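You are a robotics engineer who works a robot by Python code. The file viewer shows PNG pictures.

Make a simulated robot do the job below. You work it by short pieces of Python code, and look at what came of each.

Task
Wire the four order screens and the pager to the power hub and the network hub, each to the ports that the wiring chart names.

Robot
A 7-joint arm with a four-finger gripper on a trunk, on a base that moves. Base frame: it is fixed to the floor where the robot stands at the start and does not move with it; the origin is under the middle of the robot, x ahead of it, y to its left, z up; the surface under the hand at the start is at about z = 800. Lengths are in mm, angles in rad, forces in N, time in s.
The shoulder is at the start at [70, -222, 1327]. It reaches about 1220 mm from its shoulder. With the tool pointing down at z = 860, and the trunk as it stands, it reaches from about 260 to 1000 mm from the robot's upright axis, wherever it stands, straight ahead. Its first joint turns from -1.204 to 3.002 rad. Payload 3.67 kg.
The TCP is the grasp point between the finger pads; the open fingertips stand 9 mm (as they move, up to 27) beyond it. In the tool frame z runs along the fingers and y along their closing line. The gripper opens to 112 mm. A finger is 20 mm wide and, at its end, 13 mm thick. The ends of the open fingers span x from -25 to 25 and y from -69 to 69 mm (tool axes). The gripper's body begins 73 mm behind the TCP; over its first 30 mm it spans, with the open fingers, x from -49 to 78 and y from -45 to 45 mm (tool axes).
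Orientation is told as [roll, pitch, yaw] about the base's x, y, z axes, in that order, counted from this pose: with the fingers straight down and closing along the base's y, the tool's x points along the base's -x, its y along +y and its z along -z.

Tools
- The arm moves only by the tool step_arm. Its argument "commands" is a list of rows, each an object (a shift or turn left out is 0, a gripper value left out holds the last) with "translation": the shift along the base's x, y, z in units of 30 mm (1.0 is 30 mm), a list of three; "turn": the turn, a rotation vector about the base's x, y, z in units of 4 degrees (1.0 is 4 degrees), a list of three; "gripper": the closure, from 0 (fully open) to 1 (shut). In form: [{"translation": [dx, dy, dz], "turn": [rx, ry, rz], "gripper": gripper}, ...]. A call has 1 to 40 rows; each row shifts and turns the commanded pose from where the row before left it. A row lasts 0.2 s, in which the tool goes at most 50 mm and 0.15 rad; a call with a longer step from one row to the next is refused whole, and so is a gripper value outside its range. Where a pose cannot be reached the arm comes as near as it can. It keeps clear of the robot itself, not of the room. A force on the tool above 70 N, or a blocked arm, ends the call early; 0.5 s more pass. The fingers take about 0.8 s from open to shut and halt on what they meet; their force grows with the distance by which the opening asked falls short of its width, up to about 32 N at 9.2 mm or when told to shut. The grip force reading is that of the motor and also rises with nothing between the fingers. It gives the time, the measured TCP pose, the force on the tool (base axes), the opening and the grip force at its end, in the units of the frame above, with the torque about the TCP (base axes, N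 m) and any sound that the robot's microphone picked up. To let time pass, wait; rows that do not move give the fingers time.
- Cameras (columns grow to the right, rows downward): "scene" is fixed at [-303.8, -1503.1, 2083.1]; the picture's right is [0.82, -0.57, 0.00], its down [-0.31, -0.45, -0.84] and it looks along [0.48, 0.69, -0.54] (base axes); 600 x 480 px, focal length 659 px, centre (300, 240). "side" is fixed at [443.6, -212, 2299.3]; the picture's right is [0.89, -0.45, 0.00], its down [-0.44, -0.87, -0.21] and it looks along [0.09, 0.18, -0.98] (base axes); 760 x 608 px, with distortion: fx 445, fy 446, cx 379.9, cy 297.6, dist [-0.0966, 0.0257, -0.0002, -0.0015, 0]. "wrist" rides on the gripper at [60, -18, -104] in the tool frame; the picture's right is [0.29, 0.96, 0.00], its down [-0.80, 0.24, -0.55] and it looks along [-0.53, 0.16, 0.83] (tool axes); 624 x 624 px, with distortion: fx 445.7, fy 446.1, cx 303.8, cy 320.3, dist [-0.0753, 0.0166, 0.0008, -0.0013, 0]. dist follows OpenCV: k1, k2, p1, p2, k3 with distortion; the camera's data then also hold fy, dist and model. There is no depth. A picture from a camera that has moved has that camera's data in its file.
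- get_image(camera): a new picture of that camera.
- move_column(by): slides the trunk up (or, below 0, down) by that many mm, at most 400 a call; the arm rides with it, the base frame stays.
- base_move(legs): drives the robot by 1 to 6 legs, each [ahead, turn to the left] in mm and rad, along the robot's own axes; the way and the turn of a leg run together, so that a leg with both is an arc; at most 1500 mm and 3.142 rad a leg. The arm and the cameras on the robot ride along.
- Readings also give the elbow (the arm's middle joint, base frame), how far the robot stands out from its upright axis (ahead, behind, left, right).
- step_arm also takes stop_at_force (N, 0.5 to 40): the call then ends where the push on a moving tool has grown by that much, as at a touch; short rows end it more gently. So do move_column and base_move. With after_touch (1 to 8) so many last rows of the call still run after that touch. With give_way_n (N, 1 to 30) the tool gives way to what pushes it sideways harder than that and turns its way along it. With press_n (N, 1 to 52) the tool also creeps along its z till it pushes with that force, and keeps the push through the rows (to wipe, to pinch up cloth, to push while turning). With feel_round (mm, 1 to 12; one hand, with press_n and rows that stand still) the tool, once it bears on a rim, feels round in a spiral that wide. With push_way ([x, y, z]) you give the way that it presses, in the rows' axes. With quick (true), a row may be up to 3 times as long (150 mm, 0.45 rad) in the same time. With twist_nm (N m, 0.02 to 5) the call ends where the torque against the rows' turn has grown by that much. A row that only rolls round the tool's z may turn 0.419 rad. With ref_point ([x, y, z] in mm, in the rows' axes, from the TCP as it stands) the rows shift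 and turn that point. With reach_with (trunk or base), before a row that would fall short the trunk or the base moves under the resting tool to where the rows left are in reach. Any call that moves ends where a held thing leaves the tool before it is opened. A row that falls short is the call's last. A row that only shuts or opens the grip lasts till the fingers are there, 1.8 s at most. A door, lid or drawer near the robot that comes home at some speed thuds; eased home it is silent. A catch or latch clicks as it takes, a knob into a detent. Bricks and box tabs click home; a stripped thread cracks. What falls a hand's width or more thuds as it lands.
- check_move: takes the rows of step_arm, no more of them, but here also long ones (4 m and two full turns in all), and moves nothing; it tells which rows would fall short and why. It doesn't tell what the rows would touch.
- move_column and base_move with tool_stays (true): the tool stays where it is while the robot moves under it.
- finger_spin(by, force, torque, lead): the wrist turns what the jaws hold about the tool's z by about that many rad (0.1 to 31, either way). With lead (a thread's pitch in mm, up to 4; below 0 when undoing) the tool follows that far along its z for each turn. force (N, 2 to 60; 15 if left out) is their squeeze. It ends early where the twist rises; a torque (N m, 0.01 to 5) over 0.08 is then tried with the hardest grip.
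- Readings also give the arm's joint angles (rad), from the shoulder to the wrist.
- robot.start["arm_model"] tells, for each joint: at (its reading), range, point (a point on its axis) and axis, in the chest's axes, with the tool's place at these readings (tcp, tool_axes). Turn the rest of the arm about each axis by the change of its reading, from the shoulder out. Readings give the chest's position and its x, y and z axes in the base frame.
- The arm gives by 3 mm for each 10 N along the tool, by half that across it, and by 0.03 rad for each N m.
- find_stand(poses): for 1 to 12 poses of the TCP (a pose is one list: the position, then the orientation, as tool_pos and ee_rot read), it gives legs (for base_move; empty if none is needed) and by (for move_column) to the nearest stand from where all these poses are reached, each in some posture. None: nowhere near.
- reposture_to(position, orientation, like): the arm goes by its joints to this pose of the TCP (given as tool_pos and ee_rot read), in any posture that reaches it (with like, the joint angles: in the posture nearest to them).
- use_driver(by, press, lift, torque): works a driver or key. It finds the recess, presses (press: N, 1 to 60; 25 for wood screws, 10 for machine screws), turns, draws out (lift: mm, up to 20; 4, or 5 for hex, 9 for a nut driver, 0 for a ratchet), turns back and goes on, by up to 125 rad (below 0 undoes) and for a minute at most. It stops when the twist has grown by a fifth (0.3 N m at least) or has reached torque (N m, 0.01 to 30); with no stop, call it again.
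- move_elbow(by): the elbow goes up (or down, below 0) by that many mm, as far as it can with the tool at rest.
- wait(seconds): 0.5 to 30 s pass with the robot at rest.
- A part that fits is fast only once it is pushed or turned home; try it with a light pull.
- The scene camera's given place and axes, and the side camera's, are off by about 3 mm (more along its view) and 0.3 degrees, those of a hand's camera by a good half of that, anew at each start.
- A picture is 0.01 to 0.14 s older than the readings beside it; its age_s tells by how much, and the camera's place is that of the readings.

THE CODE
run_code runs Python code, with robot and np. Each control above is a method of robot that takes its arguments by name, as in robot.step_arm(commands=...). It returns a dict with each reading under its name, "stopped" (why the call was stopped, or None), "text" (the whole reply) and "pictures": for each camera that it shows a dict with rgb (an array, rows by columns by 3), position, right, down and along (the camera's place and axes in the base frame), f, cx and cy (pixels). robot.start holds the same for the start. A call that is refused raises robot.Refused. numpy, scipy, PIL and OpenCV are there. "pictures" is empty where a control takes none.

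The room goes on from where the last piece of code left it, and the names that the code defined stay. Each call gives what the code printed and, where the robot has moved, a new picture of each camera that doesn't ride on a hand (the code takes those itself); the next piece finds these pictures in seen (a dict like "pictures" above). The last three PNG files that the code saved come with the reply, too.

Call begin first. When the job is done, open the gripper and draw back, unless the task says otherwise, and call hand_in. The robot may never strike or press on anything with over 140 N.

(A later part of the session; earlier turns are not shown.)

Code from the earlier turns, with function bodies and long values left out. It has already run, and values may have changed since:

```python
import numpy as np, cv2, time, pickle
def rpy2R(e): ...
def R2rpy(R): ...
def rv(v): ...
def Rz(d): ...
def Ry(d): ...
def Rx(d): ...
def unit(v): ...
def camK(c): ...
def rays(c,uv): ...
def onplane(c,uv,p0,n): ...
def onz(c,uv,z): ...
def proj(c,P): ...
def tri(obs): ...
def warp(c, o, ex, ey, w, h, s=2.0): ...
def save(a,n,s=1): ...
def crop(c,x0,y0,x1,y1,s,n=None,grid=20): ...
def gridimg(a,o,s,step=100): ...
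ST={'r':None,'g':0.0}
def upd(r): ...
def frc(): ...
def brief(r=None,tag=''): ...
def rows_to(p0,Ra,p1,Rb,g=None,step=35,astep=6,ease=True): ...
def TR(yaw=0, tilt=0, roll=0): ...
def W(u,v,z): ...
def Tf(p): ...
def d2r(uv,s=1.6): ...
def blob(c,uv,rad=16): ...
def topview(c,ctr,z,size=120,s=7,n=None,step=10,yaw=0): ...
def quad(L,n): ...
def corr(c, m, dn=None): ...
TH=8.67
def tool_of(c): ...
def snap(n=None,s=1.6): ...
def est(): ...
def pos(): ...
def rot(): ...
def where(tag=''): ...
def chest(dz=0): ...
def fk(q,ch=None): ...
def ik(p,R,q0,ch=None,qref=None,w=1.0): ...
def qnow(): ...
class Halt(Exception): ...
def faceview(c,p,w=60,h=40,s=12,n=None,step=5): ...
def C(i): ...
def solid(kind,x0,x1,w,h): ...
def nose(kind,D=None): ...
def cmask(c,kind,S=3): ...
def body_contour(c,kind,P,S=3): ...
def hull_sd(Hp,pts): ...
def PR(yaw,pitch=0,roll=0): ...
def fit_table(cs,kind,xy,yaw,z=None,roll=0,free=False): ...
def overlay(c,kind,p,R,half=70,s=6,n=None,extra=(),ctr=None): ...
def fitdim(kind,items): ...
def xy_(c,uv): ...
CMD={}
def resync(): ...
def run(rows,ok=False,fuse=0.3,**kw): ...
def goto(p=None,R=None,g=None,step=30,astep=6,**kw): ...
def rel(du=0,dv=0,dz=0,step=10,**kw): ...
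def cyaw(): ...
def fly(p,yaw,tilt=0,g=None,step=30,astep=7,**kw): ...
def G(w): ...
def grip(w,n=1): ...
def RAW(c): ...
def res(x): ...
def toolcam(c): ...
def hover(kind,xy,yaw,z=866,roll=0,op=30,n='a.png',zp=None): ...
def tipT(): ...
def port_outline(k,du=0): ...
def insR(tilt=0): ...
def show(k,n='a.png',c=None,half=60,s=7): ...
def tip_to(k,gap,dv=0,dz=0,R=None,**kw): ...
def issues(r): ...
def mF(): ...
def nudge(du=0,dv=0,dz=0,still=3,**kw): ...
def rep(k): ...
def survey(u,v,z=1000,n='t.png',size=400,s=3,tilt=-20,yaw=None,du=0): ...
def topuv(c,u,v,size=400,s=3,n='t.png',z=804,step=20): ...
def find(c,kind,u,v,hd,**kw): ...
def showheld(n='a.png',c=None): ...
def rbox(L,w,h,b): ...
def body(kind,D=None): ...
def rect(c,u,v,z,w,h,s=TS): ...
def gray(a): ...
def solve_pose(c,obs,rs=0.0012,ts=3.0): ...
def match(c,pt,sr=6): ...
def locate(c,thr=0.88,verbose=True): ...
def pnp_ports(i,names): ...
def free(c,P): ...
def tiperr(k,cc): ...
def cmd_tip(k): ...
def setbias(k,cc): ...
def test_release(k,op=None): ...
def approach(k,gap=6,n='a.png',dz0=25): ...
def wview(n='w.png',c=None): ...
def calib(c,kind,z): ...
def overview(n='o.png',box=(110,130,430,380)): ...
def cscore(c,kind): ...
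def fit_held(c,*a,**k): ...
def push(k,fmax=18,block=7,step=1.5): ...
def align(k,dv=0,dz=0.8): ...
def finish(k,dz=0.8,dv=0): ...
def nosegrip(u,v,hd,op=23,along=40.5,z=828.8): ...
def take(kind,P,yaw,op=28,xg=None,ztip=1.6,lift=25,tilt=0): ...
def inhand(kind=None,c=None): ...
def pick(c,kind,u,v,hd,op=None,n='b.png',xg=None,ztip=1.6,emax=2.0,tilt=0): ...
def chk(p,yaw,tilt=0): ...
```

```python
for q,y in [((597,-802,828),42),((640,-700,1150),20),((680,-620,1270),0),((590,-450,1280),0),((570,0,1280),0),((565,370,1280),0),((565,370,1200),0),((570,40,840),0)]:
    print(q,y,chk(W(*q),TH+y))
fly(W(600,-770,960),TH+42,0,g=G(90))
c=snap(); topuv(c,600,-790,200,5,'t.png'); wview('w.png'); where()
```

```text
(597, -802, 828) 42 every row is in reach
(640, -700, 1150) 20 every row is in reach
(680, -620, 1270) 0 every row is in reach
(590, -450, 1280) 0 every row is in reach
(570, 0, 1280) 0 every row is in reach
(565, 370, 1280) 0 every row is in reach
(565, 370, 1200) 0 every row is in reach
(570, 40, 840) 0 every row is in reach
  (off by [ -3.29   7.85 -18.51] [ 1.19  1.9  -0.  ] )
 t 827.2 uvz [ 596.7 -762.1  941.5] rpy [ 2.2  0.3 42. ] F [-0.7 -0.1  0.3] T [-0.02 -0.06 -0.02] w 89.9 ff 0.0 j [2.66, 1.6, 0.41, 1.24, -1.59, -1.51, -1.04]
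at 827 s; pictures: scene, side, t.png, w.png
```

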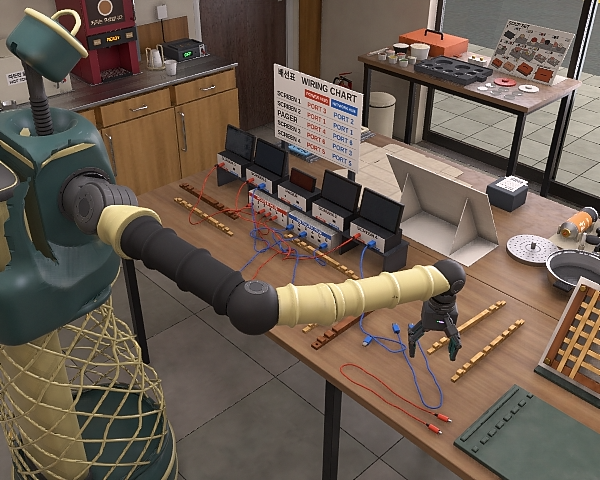

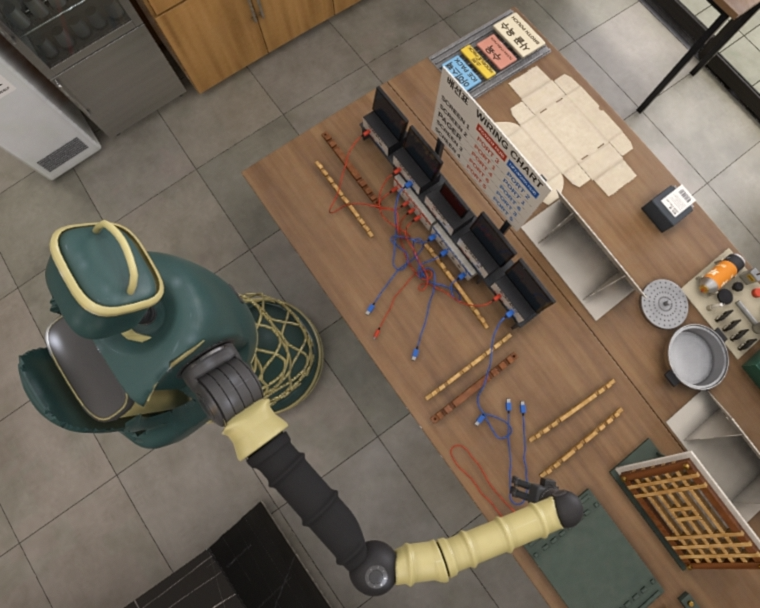

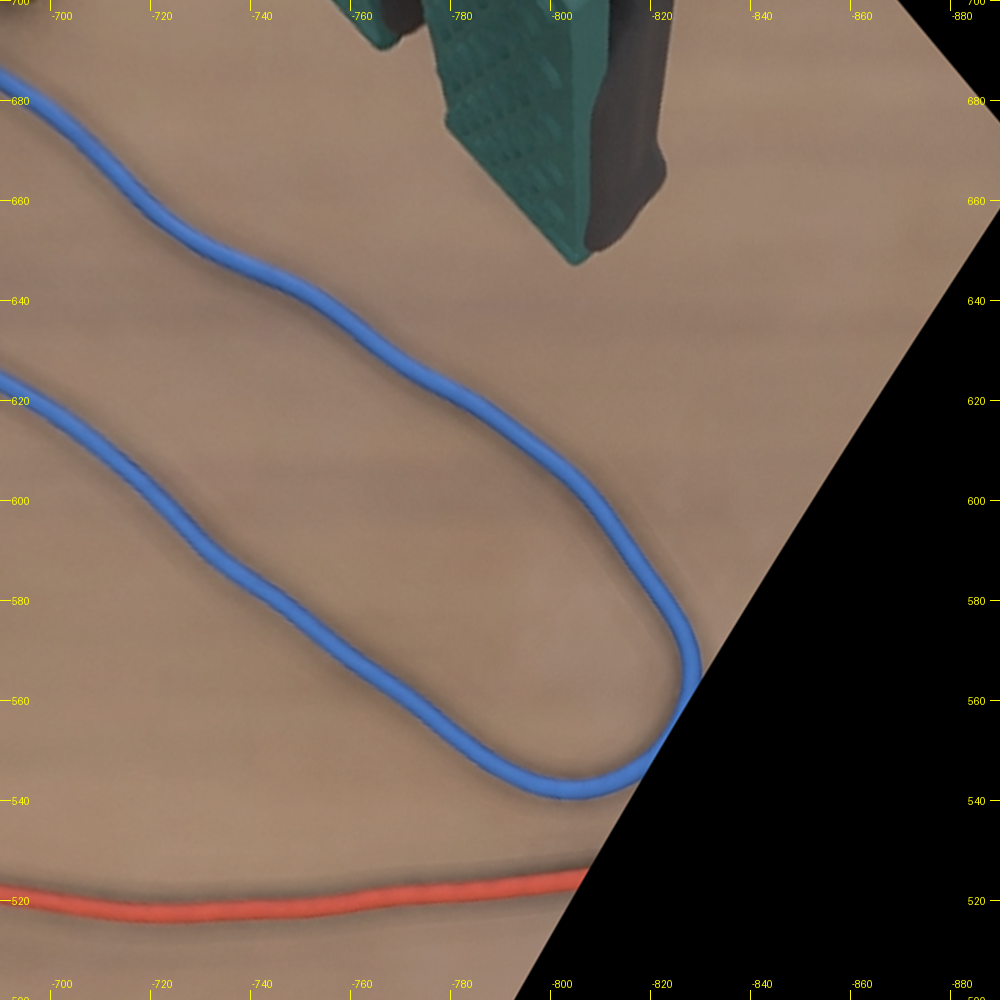

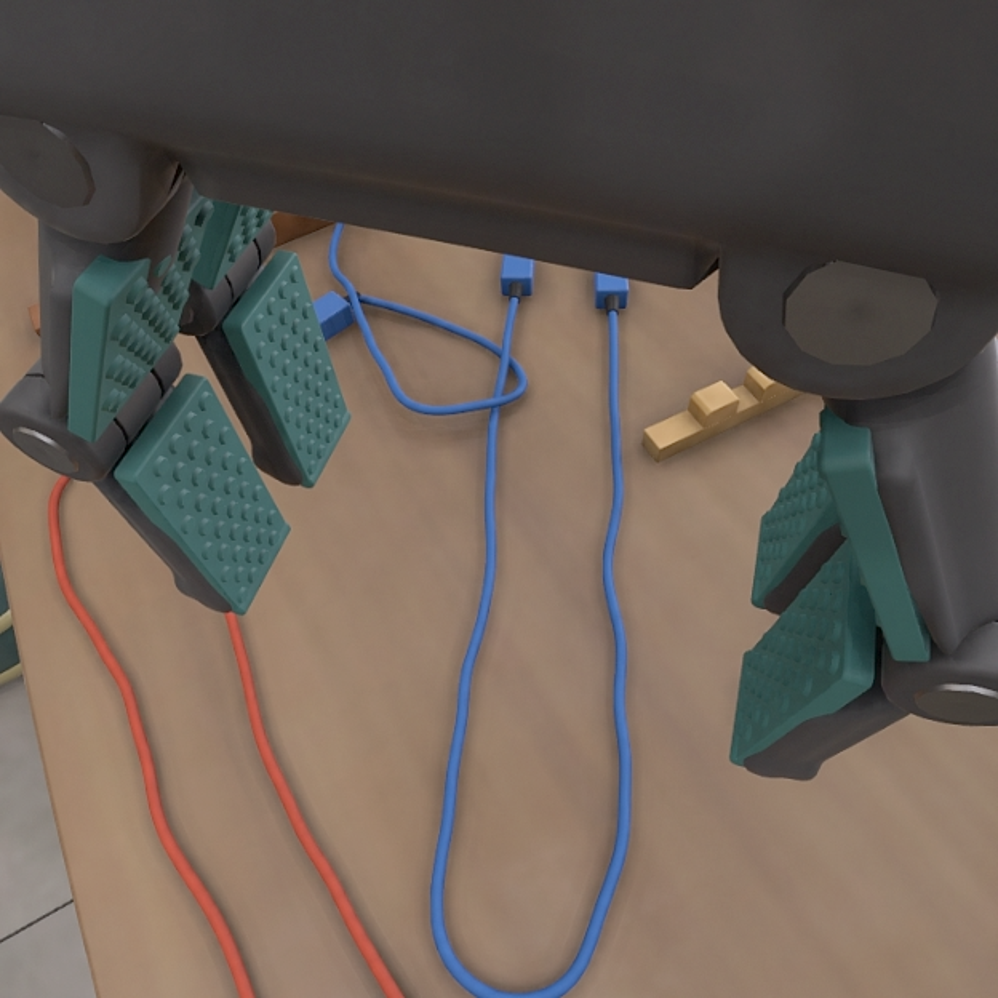

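```python
print(ST['r']['text'][:1500])
r=upd(robot.wait(seconds=1.0)); where(); print(Tf(CMD['p']))
r=run([{},{}],fuse=0); where()
```

```text
time: 827.2
tool_pos: [706.0, -663.8, 941.6]
ee_rot: [0.039, 0.004, 0.882]
wrist_force: [-0.7, -0.2, 0.3]
torque: [-0.01, -0.06, -0.02]
gripper_width: 89.9
finger_force: 0.0
joint angles: [2.66, 1.599, 0.407, 1.241, -1.592, -1.513, -1.044]
elbow: [238.7, -505.0, 1237.0]
joints allow a turn about the tool's z of: [4.189, -1.745]
trunk travel left (down, up): [-703.0, 137.0]
robot x, y, heading: [6.1, 203.6, 0.182]
stands out: [593.0, 280.0, 301.0, 1062.0]
chest position: [16.3, 153.1, 1255.9]
chest axes: [[0.9836, 0.1804, -0.0005], [-0.1802, 0.9827, 0.0426], [0.0081, -0.0418, 0.9991]]
 t 828.2 uvz [ 598.7 -760.5  942.5] rpy [ 2.2  0.9 42.8] F [ 0.4 -0.5  0.1] T [ 0.02 -0.    0.01] w 89.9 ff 0.0 j [2.66, 1.59, 0.4, 1.25, -1.6, -1.52, -1.04] 
[ 599.01 -767.64  954.45]
  (off by [ -0.41   7.16 -12.25] [0.35 1.65 0.77] )
 t 828.7 uvz [ 598.6 -760.5  942.2] rpy [ 2.2  0.9 42.8] F [-1.3 -0.1  0.2] T [0.03 0.02 0.03] w 89.9 ff 0.1 j [2.66, 1.59, 0.4, 1.25, -1.6, -1.52, -1.04]
at 829 s; pictures: scene, side
```

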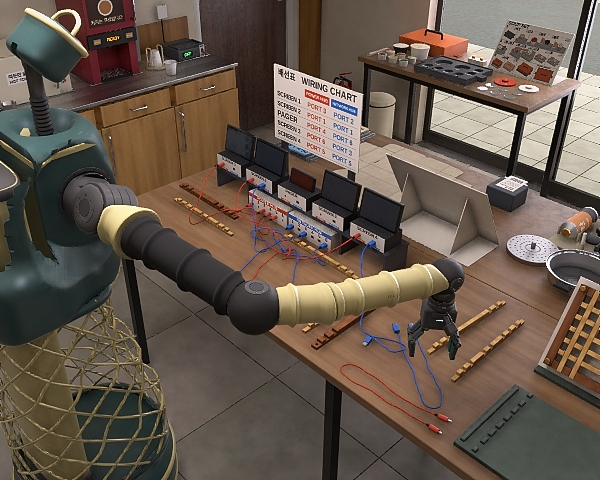

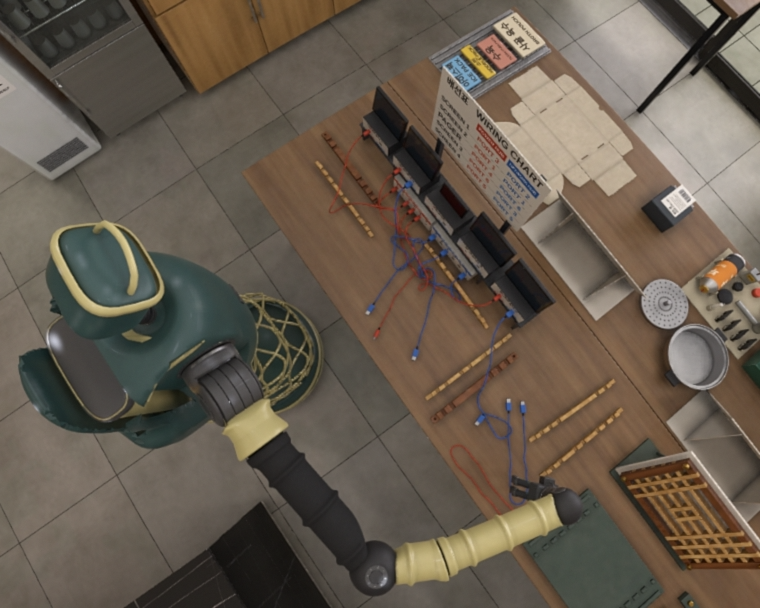

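```python
import re
def chest():
    t=ST['r']['text']
    return re.search(r'chest position: (.*)',t).group(1)+' '+re.search(r'chest axes: (.*)',t).group(1)+' base '+re.search(r'heading: (.*)',t).group(1)
resync()
for q in [(600,-720,1000),(610,-660,1020),(620,-590,1030),(620,-500,1040),(620,-400,1040),(600,-250,1050)]:
    fly(W(*q),TH+30,0,step=15); print(q,chest())
where(); print(ST['r']['text'])
```

```text
(off by [  1.75 -10.44  17.7 ] [-1.12 -2.05 -0.8 ] )
(600, -720, 1000) [15.0, 156.3, 1263.8] [[0.9836, 0.1805, -0.0003], [-0.1803, 0.9828, 0.0404], [0.0076, -0.0397, 0.9992]] base [6.1, 203.7, 0.182]
  (off by [ 2.45 -8.44 13.  ] [-0.85 -1.53 -0.23] )
(610, -660, 1020) [13.9, 163.4, 1265.3] [[0.9836, 0.1805, -0.0002], [-0.1804, 0.983, 0.0343], [0.0064, -0.0337, 0.9994]] base [6.1, 203.7, 0.182]
  (off by [-0.59 -5.55 10.27] [-0.73 -1.13 -0.24] )
(620, -590, 1030) [11.9, 171.9, 1263.5] [[0.9836, 0.1805, -0.0003], [-0.1804, 0.9832, 0.0273], [0.0052, -0.0268, 0.9996]] base [6.1, 203.8, 0.182]
(620, -500, 1040) [7.8, 197.4, 1262.0] [[0.9836, 0.1805, -0.0002], [-0.1805, 0.9835, 0.0079], [0.0017, -0.0078, 1.0]] base [6.1, 203.8, 0.182]
(620, -400, 1040) [6.8, 197.4, 1262.4] [[0.9836, 0.1805, -0.0002], [-0.1805, 0.9836, 0.0072], [0.0015, -0.007, 1.0]] base [6.1, 203.9, 0.182]
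(600, -250, 1050) [6.0, 204.4, 1258.0] [[0.9836, 0.1805, -0.0002], [-0.1805, 0.9836, 0.0007], [0.0003, -0.0007, 1.0]] base [6.1, 203.9, 0.182]
 t 844.8 uvz [ 602.  -250.8 1053.7] rpy [-0.4 -0.1 29.7] F [ 0.3  0.4 -0.3] T [ 0.02 -0.01 -0.02] w 89.9 ff 0.0 j [2.52, 1.42, 0.59, 2.15, -1.5, -1.47, 0.18] 
time: 844.8
tool_pos: [633.9, -156.1, 1051.7]
ee_rot: [-0.005, -0.004, 0.67]
wrist_force: [0.2, 0.4, -0.3]
torque: [0.02, -0.01, -0.02]
gripper_width: 89.9
finger_force: 0.0
joint angles: [2.515, 1.422, 0.592, 2.152, -1.499, -1.47, 0.175]
elbow: [286.7, -487.8, 1321.0]
joints allow a turn about the tool's z of: [2.793, -3.142]
trunk travel left (down, up): [-708.0, 132.0]
robot x, y, heading: [6.1, 203.9, 0.182]
stands out: [608.0, 280.0, 300.0, 822.0]
chest position: [6.0, 204.4, 1258.0]
chest axes: [[0.9836, 0.1805, -0.0002], [-0.1805, 0.9836, 0.0007], [0.0003, -0.0007, 1.0]]
at 845 s; pictures: scene, side
```

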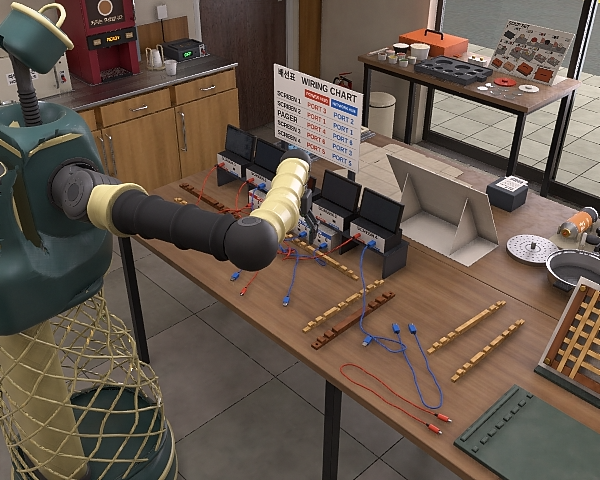

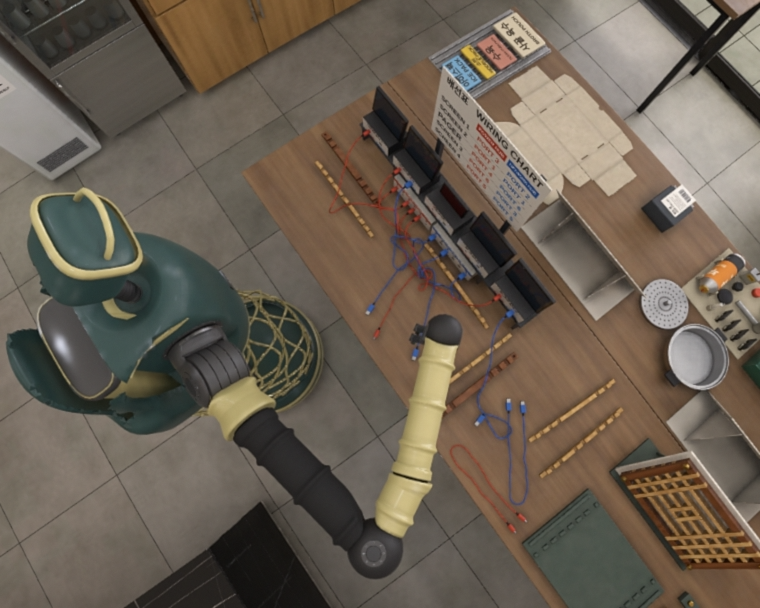

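```python
fly(W(520,-50,1200),TH+10,0,step=25); print(chest()); print(re.search(r'stands out: (.*)',ST['r']['text']).group(1), ST['r']['elbow'])
r=upd(robot.base_move(legs=[[0,0.45],[-330,0]])); resync(); print(r['stopped'],chest())
```

```text
[5.7, 204.7, 1260.5] [[0.9836, 0.1805, 0.0], [-0.1805, 0.9836, 0.0002], [0.0, -0.0002, 1.0]] base [6.0, 203.9, 0.182]
[534.0, 280.0, 300.0, 760.0] [344.9, -414.2, 1480.7]
None [-268.7, 4.3, 1261.0] [[0.8072, 0.5903, 0.0006], [-0.5903, 0.8072, 0.0005], [-0.0002, -0.0008, 1.0]] base [-266.8, 3.3, 0.634]
at 852 s; pictures: scene, side
```

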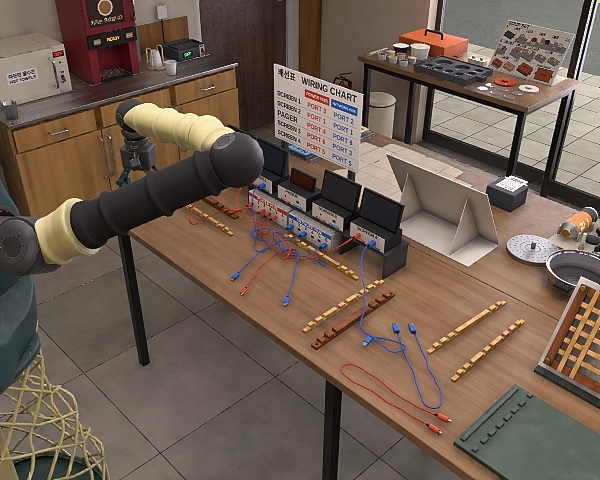

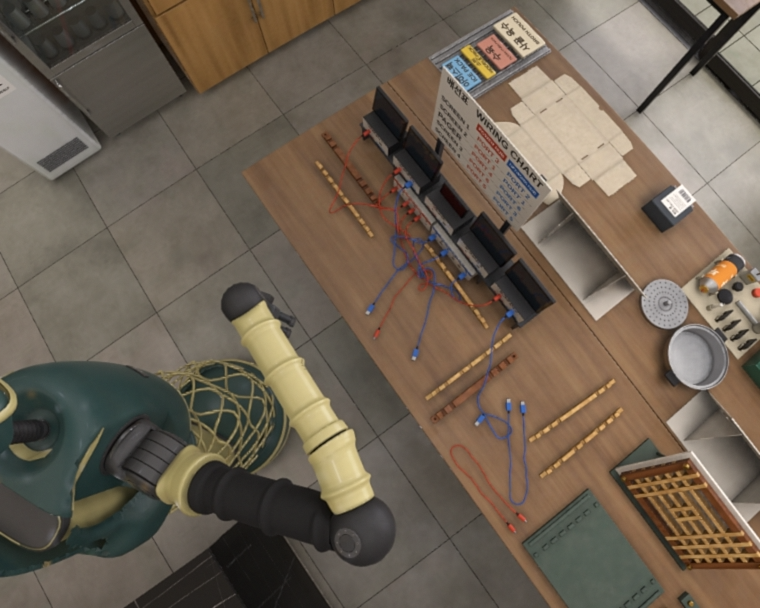

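```python
import cv2
s=seen['side']
def side_ray(px,py):
    K=np.array([[445,0,379.9],[0,446,297.6],[0,0,1]]); d=np.array([-0.0966,0.0257,-0.0002,-0.0015,0])
    x,y=cv2.undistortPoints(np.array([[[px,py]]],float),K,d)[0,0]
    return np.array(s['position']),x*np.array(s['right'])+y*np.array(s['down'])+np.array(s['along'])
for px in [(260,505),(130,600),(335,605),(212,552)]:
    o,d=side_ray(*px)
    print(px,[ (o+d*(z-o[2])/d[2]).round() for z in (0,450,900)])
from PIL import Image
Image.fromarray(s['rgb'][420:608,80:420]).resize((1020,564)).point(lambda v:min(255,v*2.2)).save('o.png')
```

```text
(260, 505) [array([-335., -444.,    0.]), array([-182., -399.,  450.]), array([ -30., -353.,  900.])]
(130, 600) [array([-1108.,  -577.,     0.]), array([-804., -506.,  450.]), array([-501., -434.,  900.])]
(335, 605) [array([ -207., -1026.,     0.]), array([ -80., -866.,  450.]), array([  48., -707.,  900.])]
(212, 552) [array([-643., -544.,    0.]), array([-431., -479.,  450.]), array([-218., -414.,  900.])]
at 852 s; pictures: o.png
```

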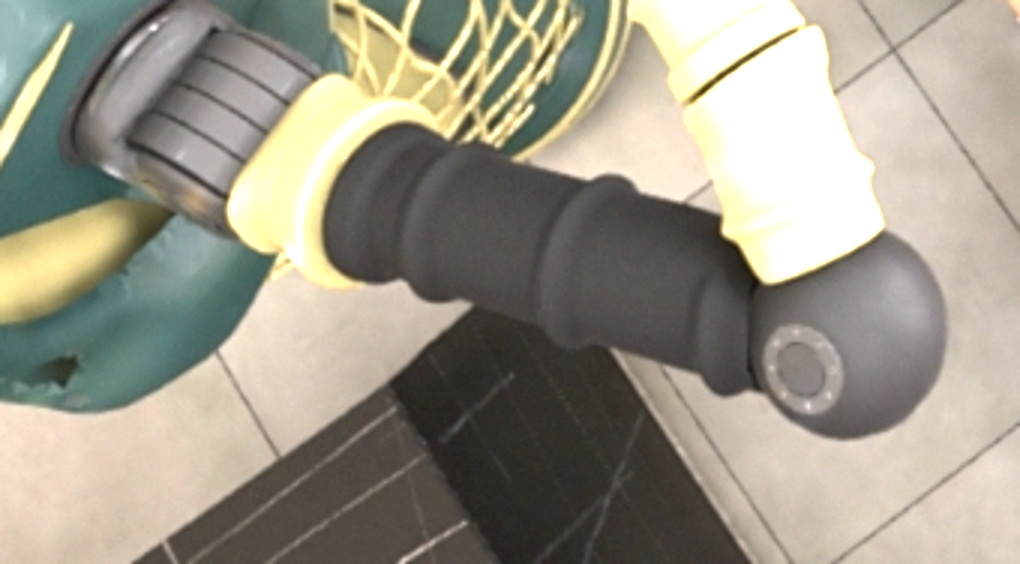

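```python
x,y,h=-266.8,3.3,0.634
tx,ty=55,-110
a=np.arctan2(ty-y,tx-x); L=np.hypot(tx-x,ty-y)
r=upd(robot.base_move(legs=[[0,float(a-h)],[float(L),0],[0,float(0.03-a)]])); resync(); print(r['stopped'],chest()); where()
print(cyaw(),ST['yaw'])
```

```text
None [46.6, -115.4, 1260.8] [[1.0, 0.0063, 0.0], [-0.0063, 1.0, 0.0007], [0.0, -0.0007, 1.0]] base [47.4, -117.2, 0.004]
 t 858.1 uvz [ 461.1 -454.7 1200.8] rpy [-0.2  0.1 -0.2] F [ 0.2  0.1 -0.3] T [ 0.   -0.06 -0.04] w 89.9 ff 0.2 j [2.63, 1.09, 0.8, 2.38, -1.12, -1.42, 0.94] 
8.448461492064895 18.67
at 858 s; pictures: scene, side
```

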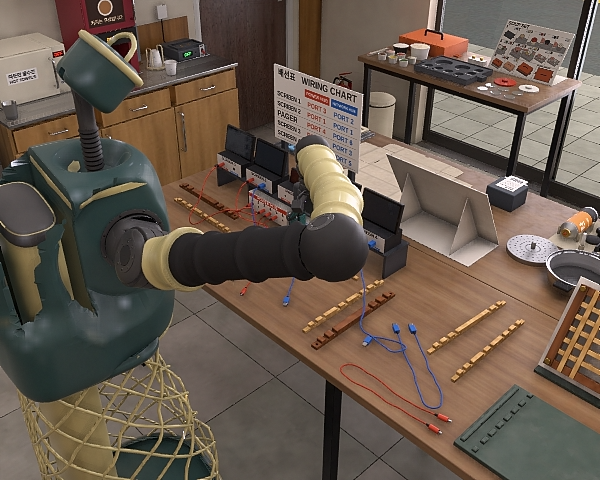

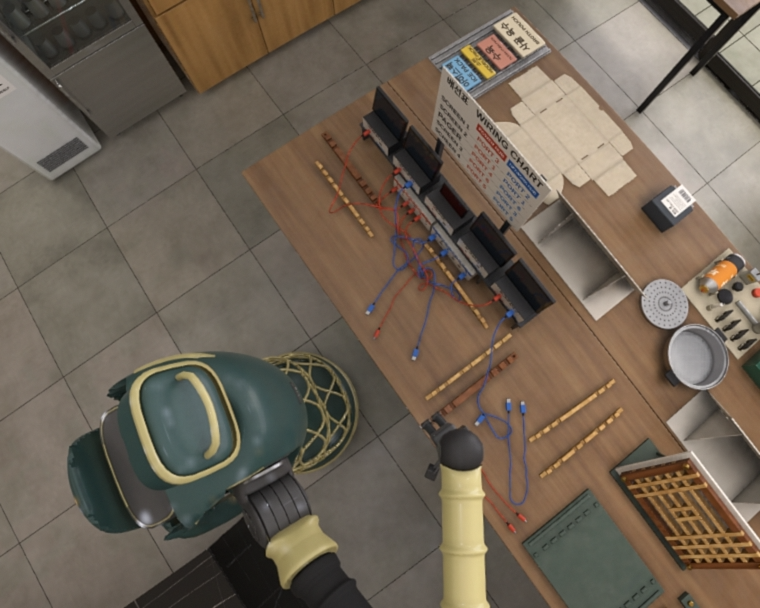

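```python
ST['yaw']=cyaw()
for q,y in [((597,-802,828),42),((680,-620,1270),0),((590,-450,1280),0),((570,0,1280),0),((565,370,1280),0),((565,370,1200),0),((565,330,1200),0),((570,40,840),0),((560,330,828),90),((836,404,942),0),((823,103,849),0)]:
    print(q,y,chk(W(*q),TH+y))
fly(W(600,-790,930),TH+35,0,g=G(70),step=25); print(chest())
c=snap(); topuv(c,600,-790,200,5,'t.png'); where()
```

```text
(597, -802, 828) 42 every row is in reach
(680, -620, 1270) 0 every row is in reach
(590, -450, 1280) 0 every row is in reach
(570, 0, 1280) 0 every row is in reach
(565, 370, 1280) 0 would fall short: row 13, 14 (row 13: joint 2 at its end (1 is at the shoulder); short by 10.0 mm and 0.0 rad; no clear posture reaches the last pose from here; it does with the tool turned by [0.524, 0.087, 0.0] rad about the base axes; with reach_with the ro
(565, 370, 1200) 0 would fall short: row 13, 14 (row 13: joint 2 at its end (1 is at the shoulder); short by 6.0 mm and 0.0 rad; no clear posture reaches the last pose from here; it does with the tool turned by [0.314, 0.419, 0.0] rad about the base axes; with reach_with the rob
(565, 330, 1200) 0 would fall short: row 14 (row 14: joint 2 at its end (1 is at the shoulder); short by 25.0 mm and 0.0 rad; no clear posture reaches the last pose from here; it does with the tool turned by [0.314, 0.419, 0.0] rad about the base axes; with reach_with the robot 
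(570, 40, 840) 0 every row is in reach
(560, 330, 828) 90 would fall short: row 15 (row 15: joint 2 at its end (1 is at the shoulder); short by 26.0 mm and 0.052 rad; no clear posture reaches the last pose from here; it does with the tool turned by [0.157, 0.209, 0.0] rad about the base axes; with reach_with the robo
(836, 404, 942) 0 would fall short: row 15, 16, 17 (row 15: joint 2 at its end (1 is at the shoulder); short by 58.0 mm and 0.0 rad; no clear posture reaches the last pose from here; with reach_with the robot looks for a place from which the rows are in reach)
(823, 103, 849) 0 every row is in reach
[46.8, -115.5, 1261.3] [[1.0, 0.0061, -0.0002], [-0.0061, 1.0, 0.0007], [0.0002, -0.0007, 1.0]] base [47.4, -117.2, 0.004]
 t 862.9 uvz [ 600.8 -789.2  929.2] rpy [-0.  0. 35.] F [-0.6 -0.1  0.2] T [0.04 0.04 0.01] w 69.8 ff 0.1 j [2.18, 1.24, 0.58, 1.74, -1.44, -1.15, -0.38]
at 863 s; pictures: scene, side, t.png
```

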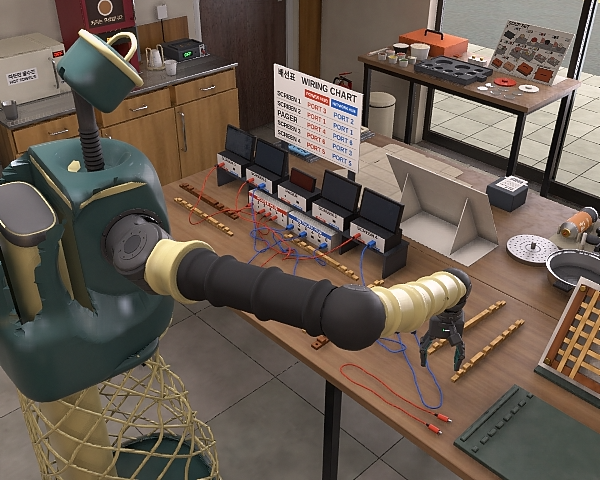

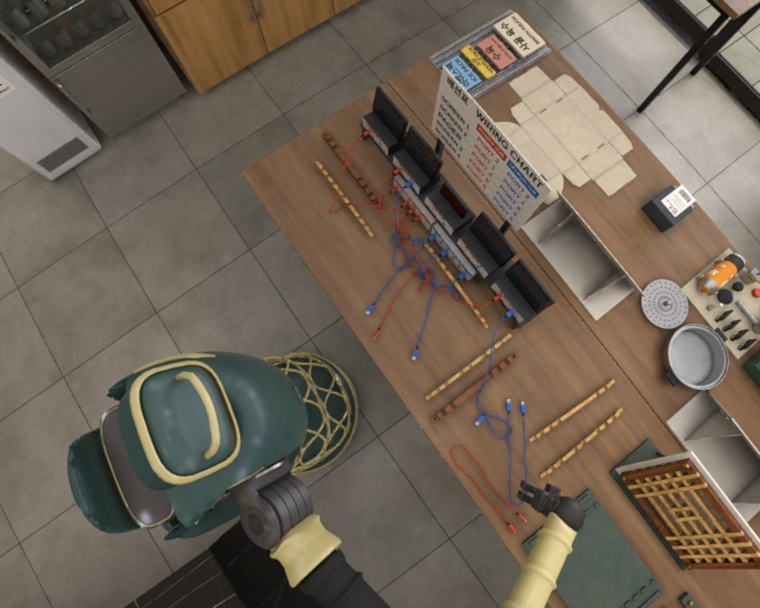

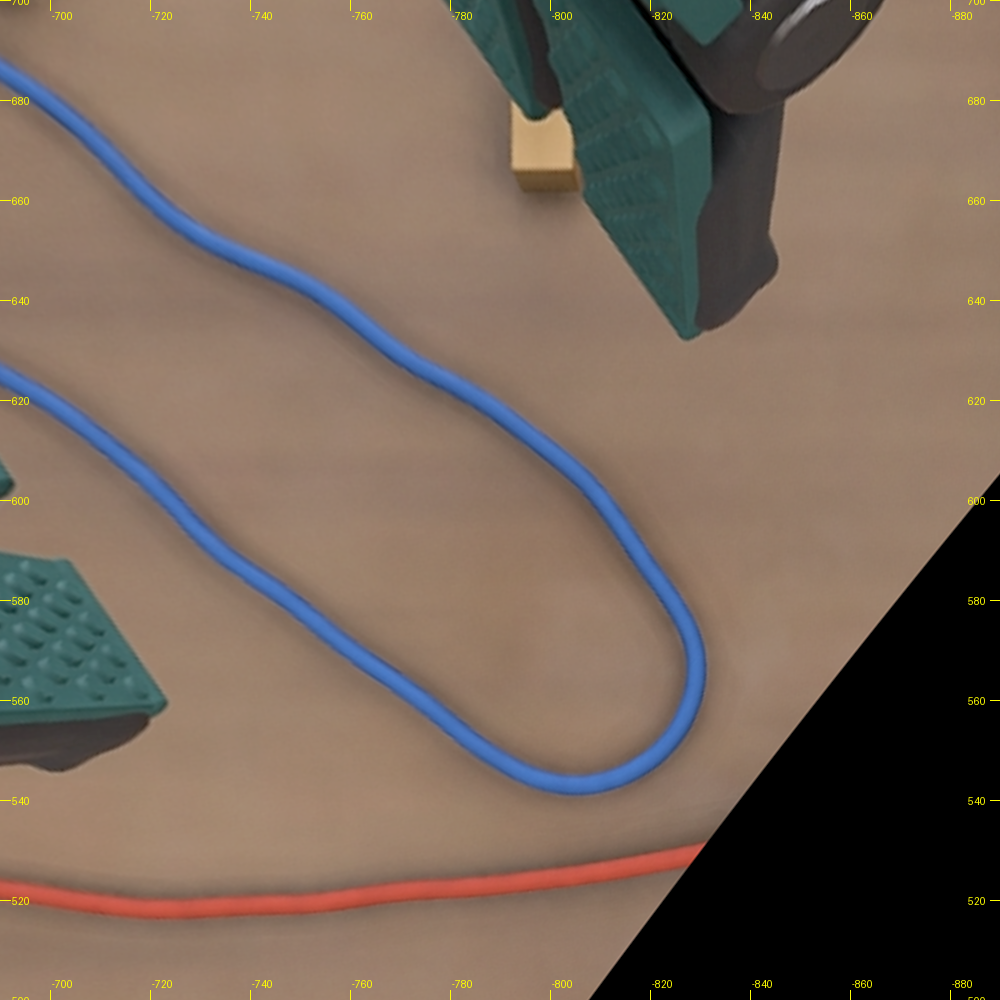

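```python
def cablegrip(u,v,hd,op=22,z=828.5,tilt=0):
    fly(W(u,v,860),TH+hd,tilt,g=G(op),step=15)
    r=run(rows_to(CMD['p'],CMD['R'],W(u,v,z),CMD['R'],step=5),stop_at_force=4,ok=True); where('down')
    if r['stopped']: rel(dz=0.8)
    run([{'gripper':G(8)},{'gripper':1.0},{}],fuse=0); where('shut')
    rel(dz=25,fuse=.3); where('up'); wview('w.png')
cablegrip(588,-816.5,33)
```

```text
down t 867.1 uvz [ 588.9 -815.6  829.2] rpy [ 0.  -0.2 33. ] F [ 0.1 -0.2  0.1] T [ 0.02  0.01 -0.02] w 21.3 ff 0.1 j [2.01, 1.2, 0.55, 1.66, -1.44, -0.96, -0.39] 
shut t 868.3 uvz [ 588.6 -815.6  829.3] rpy [ 0.1 -0.2 33. ] F [0.4 0.5 0.2] T [ 0.02 -0.01  0.01] w 2.4 ff 31.8 j [2.01, 1.21, 0.55, 1.66, -1.44, -0.96, -0.4] 
up t 869.8 uvz [ 587.9 -815.5  853.3] rpy [ 0.2 -0.2 33.2] F [-0.3 -0.1 -0.6] T [-0.   -0.01  0.  ] w 1.5 ff 31.6 j [2.06, 1.23, 0.56, 1.68, -1.45, -1.01, -0.39]
at 870 s; pictures: scene, side, w.png
```

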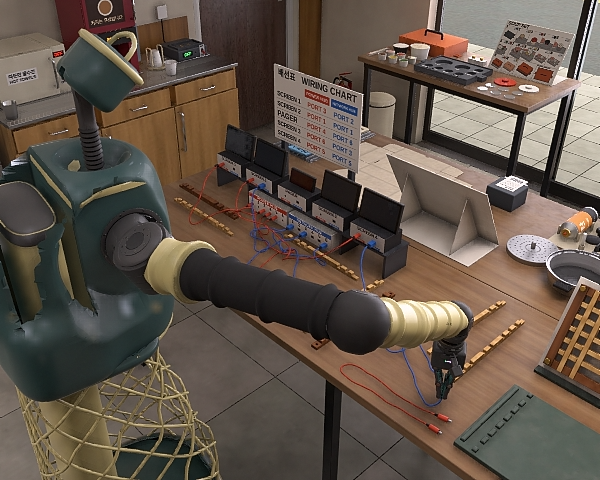

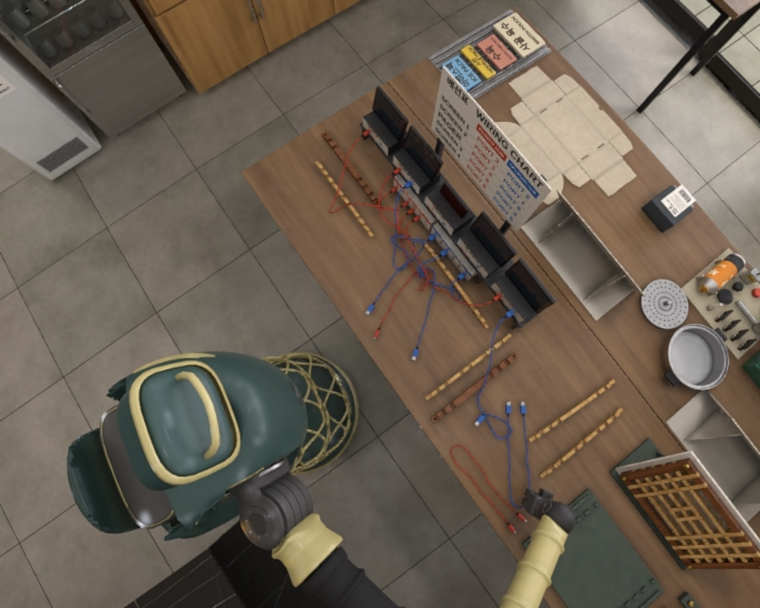

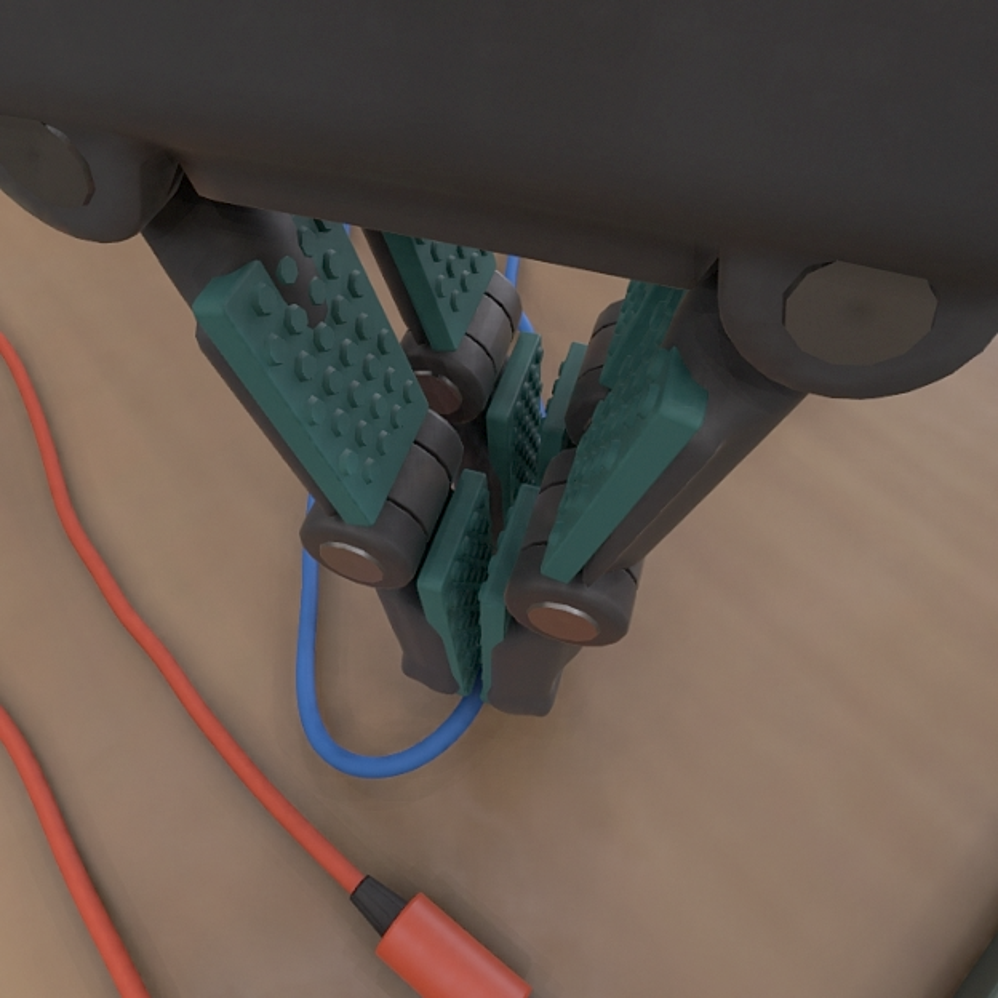

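```python
goto(W(588,-816.5,831),step=6)
grip(16)
r=run(rows_to(CMD['p'],CMD['R'],W(588,-816.5,824),CMD['R'],step=1.0,ease=False),stop_at_force=2.5,ok=True); where('touch')
wview('w0.png')
```

```text
>> ["stopped in row 6: the force on the tool changed by as much as was asked; the commanded pose now lies on the row's line, as far along as the tool got"]
touch t 873.9 uvz [ 588.4 -815.8  827.8] rpy [ 0.3 -0.2 33.2] F [-0.3 -0.2  0.2] T [-0.01  0.01  0.01] w 15.5 ff 0.1 j [2.01, 1.2, 0.55, 1.65, -1.44, -0.96, -0.4]
at 874 s; pictures: scene, side, w0.png
```

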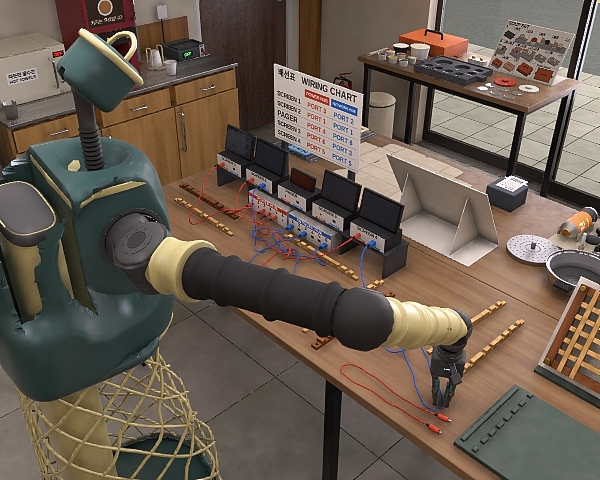

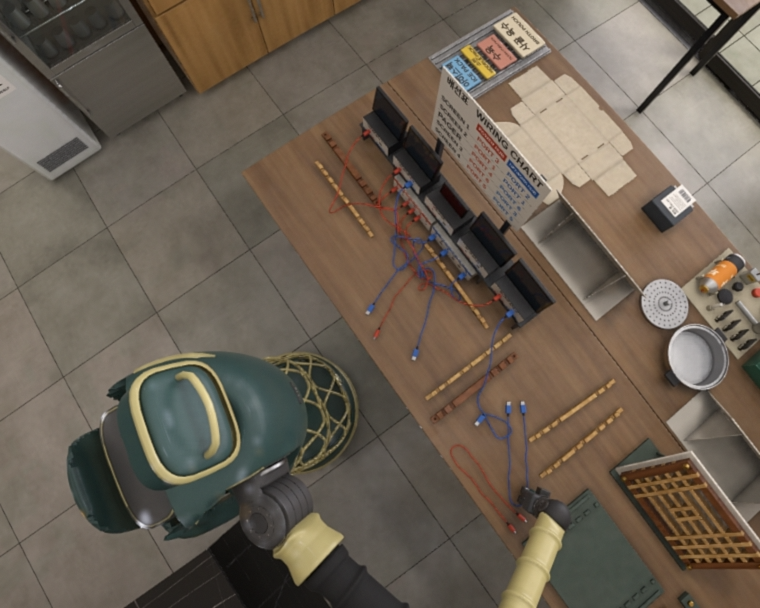

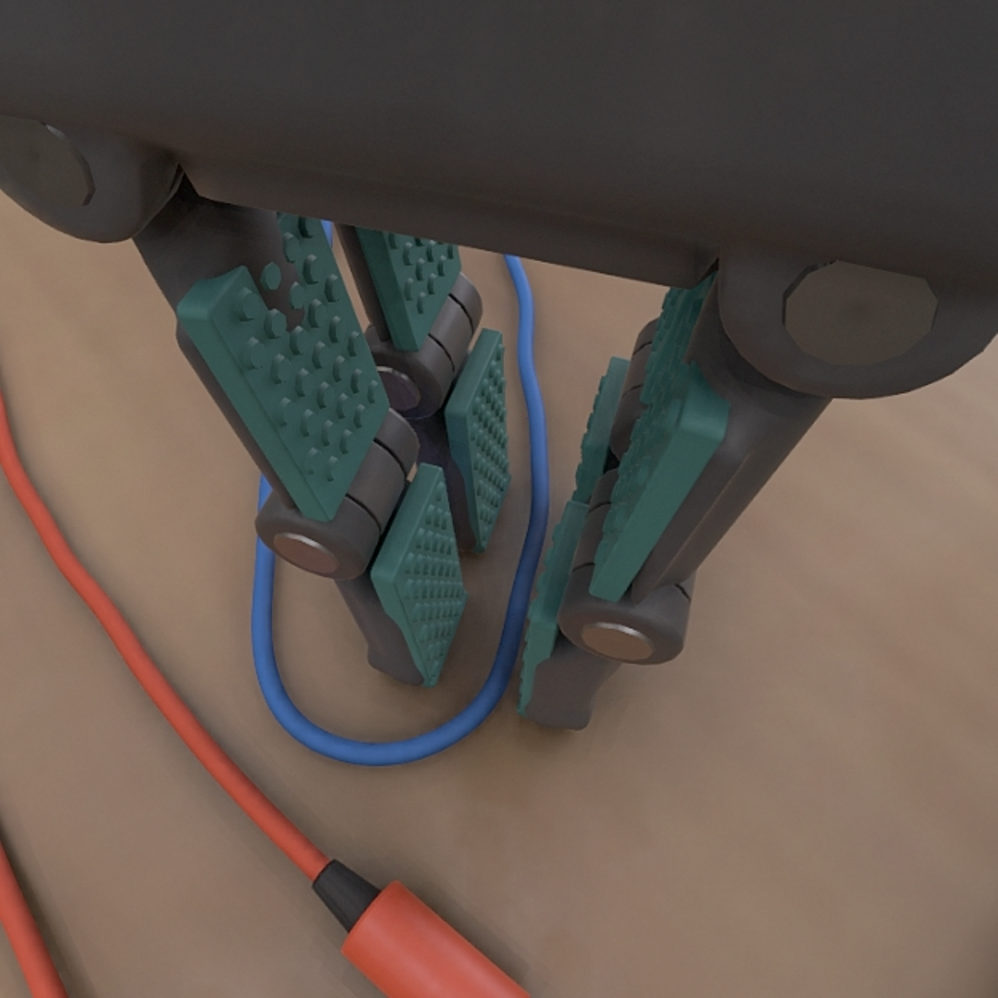

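```python
run([{'gripper':G(8)},{'gripper':1.0},{}],fuse=0); where('shut')
rel(dz=25,fuse=.3); where('up')
fly(W(592,-805,930),TH+25,0,step=12); where()
fly(W(605,-780,1030),TH+10,0,step=12); where()
wview('w.png'); overview('o.png',(320,220,500,440))
Image.fromarray(robot.get_image(camera='side')['pictures']['side']['rgb'][340:560,420:620]).resize((800,880),Image.BICUBIC).save('s.png')
```

```text
shut t 874.9 uvz [ 588.  -816.   827.3] rpy [ 0.4 -0.2 33.2] F [-0.2  0.3  0.1] T [-0.   -0.01  0.02] w 3.8 ff 31.6 j [2.01, 1.2, 0.55, 1.65, -1.43, -0.96, -0.4] 
up t 876.2 uvz [ 588.4 -815.9  852.6] rpy [ 0.3 -0.3 33.1] F [0.1 0.9 0.1] T [-0.01 -0.04 -0.02] w 3.8 ff 32.1 j [2.07, 1.22, 0.54, 1.68, -1.44, -1.0, -0.4] 
 t 878.4 uvz [ 592.2 -804.9  929.5] rpy [-0.2  0.  25. ] F [ 0.3 -0.6  0.2] T [ 0.02 -0.   -0.01] w 3.8 ff 32.0 j [2.22, 1.25, 0.53, 1.74, -1.44, -1.14, -0.23] 
 t 881.0 uvz [ 605.4 -779.2 1029.5] rpy [-0.2 -0.2  9.9] F [-0.4  1.1 -0.5] T [ 0.03 -0.01  0.01] w 3.2 ff 31.6 j [2.37, 1.25, 0.57, 1.78, -1.39, -1.3, 0.07]
at 881 s; pictures: scene, side, w.png, o.png, s.png
```

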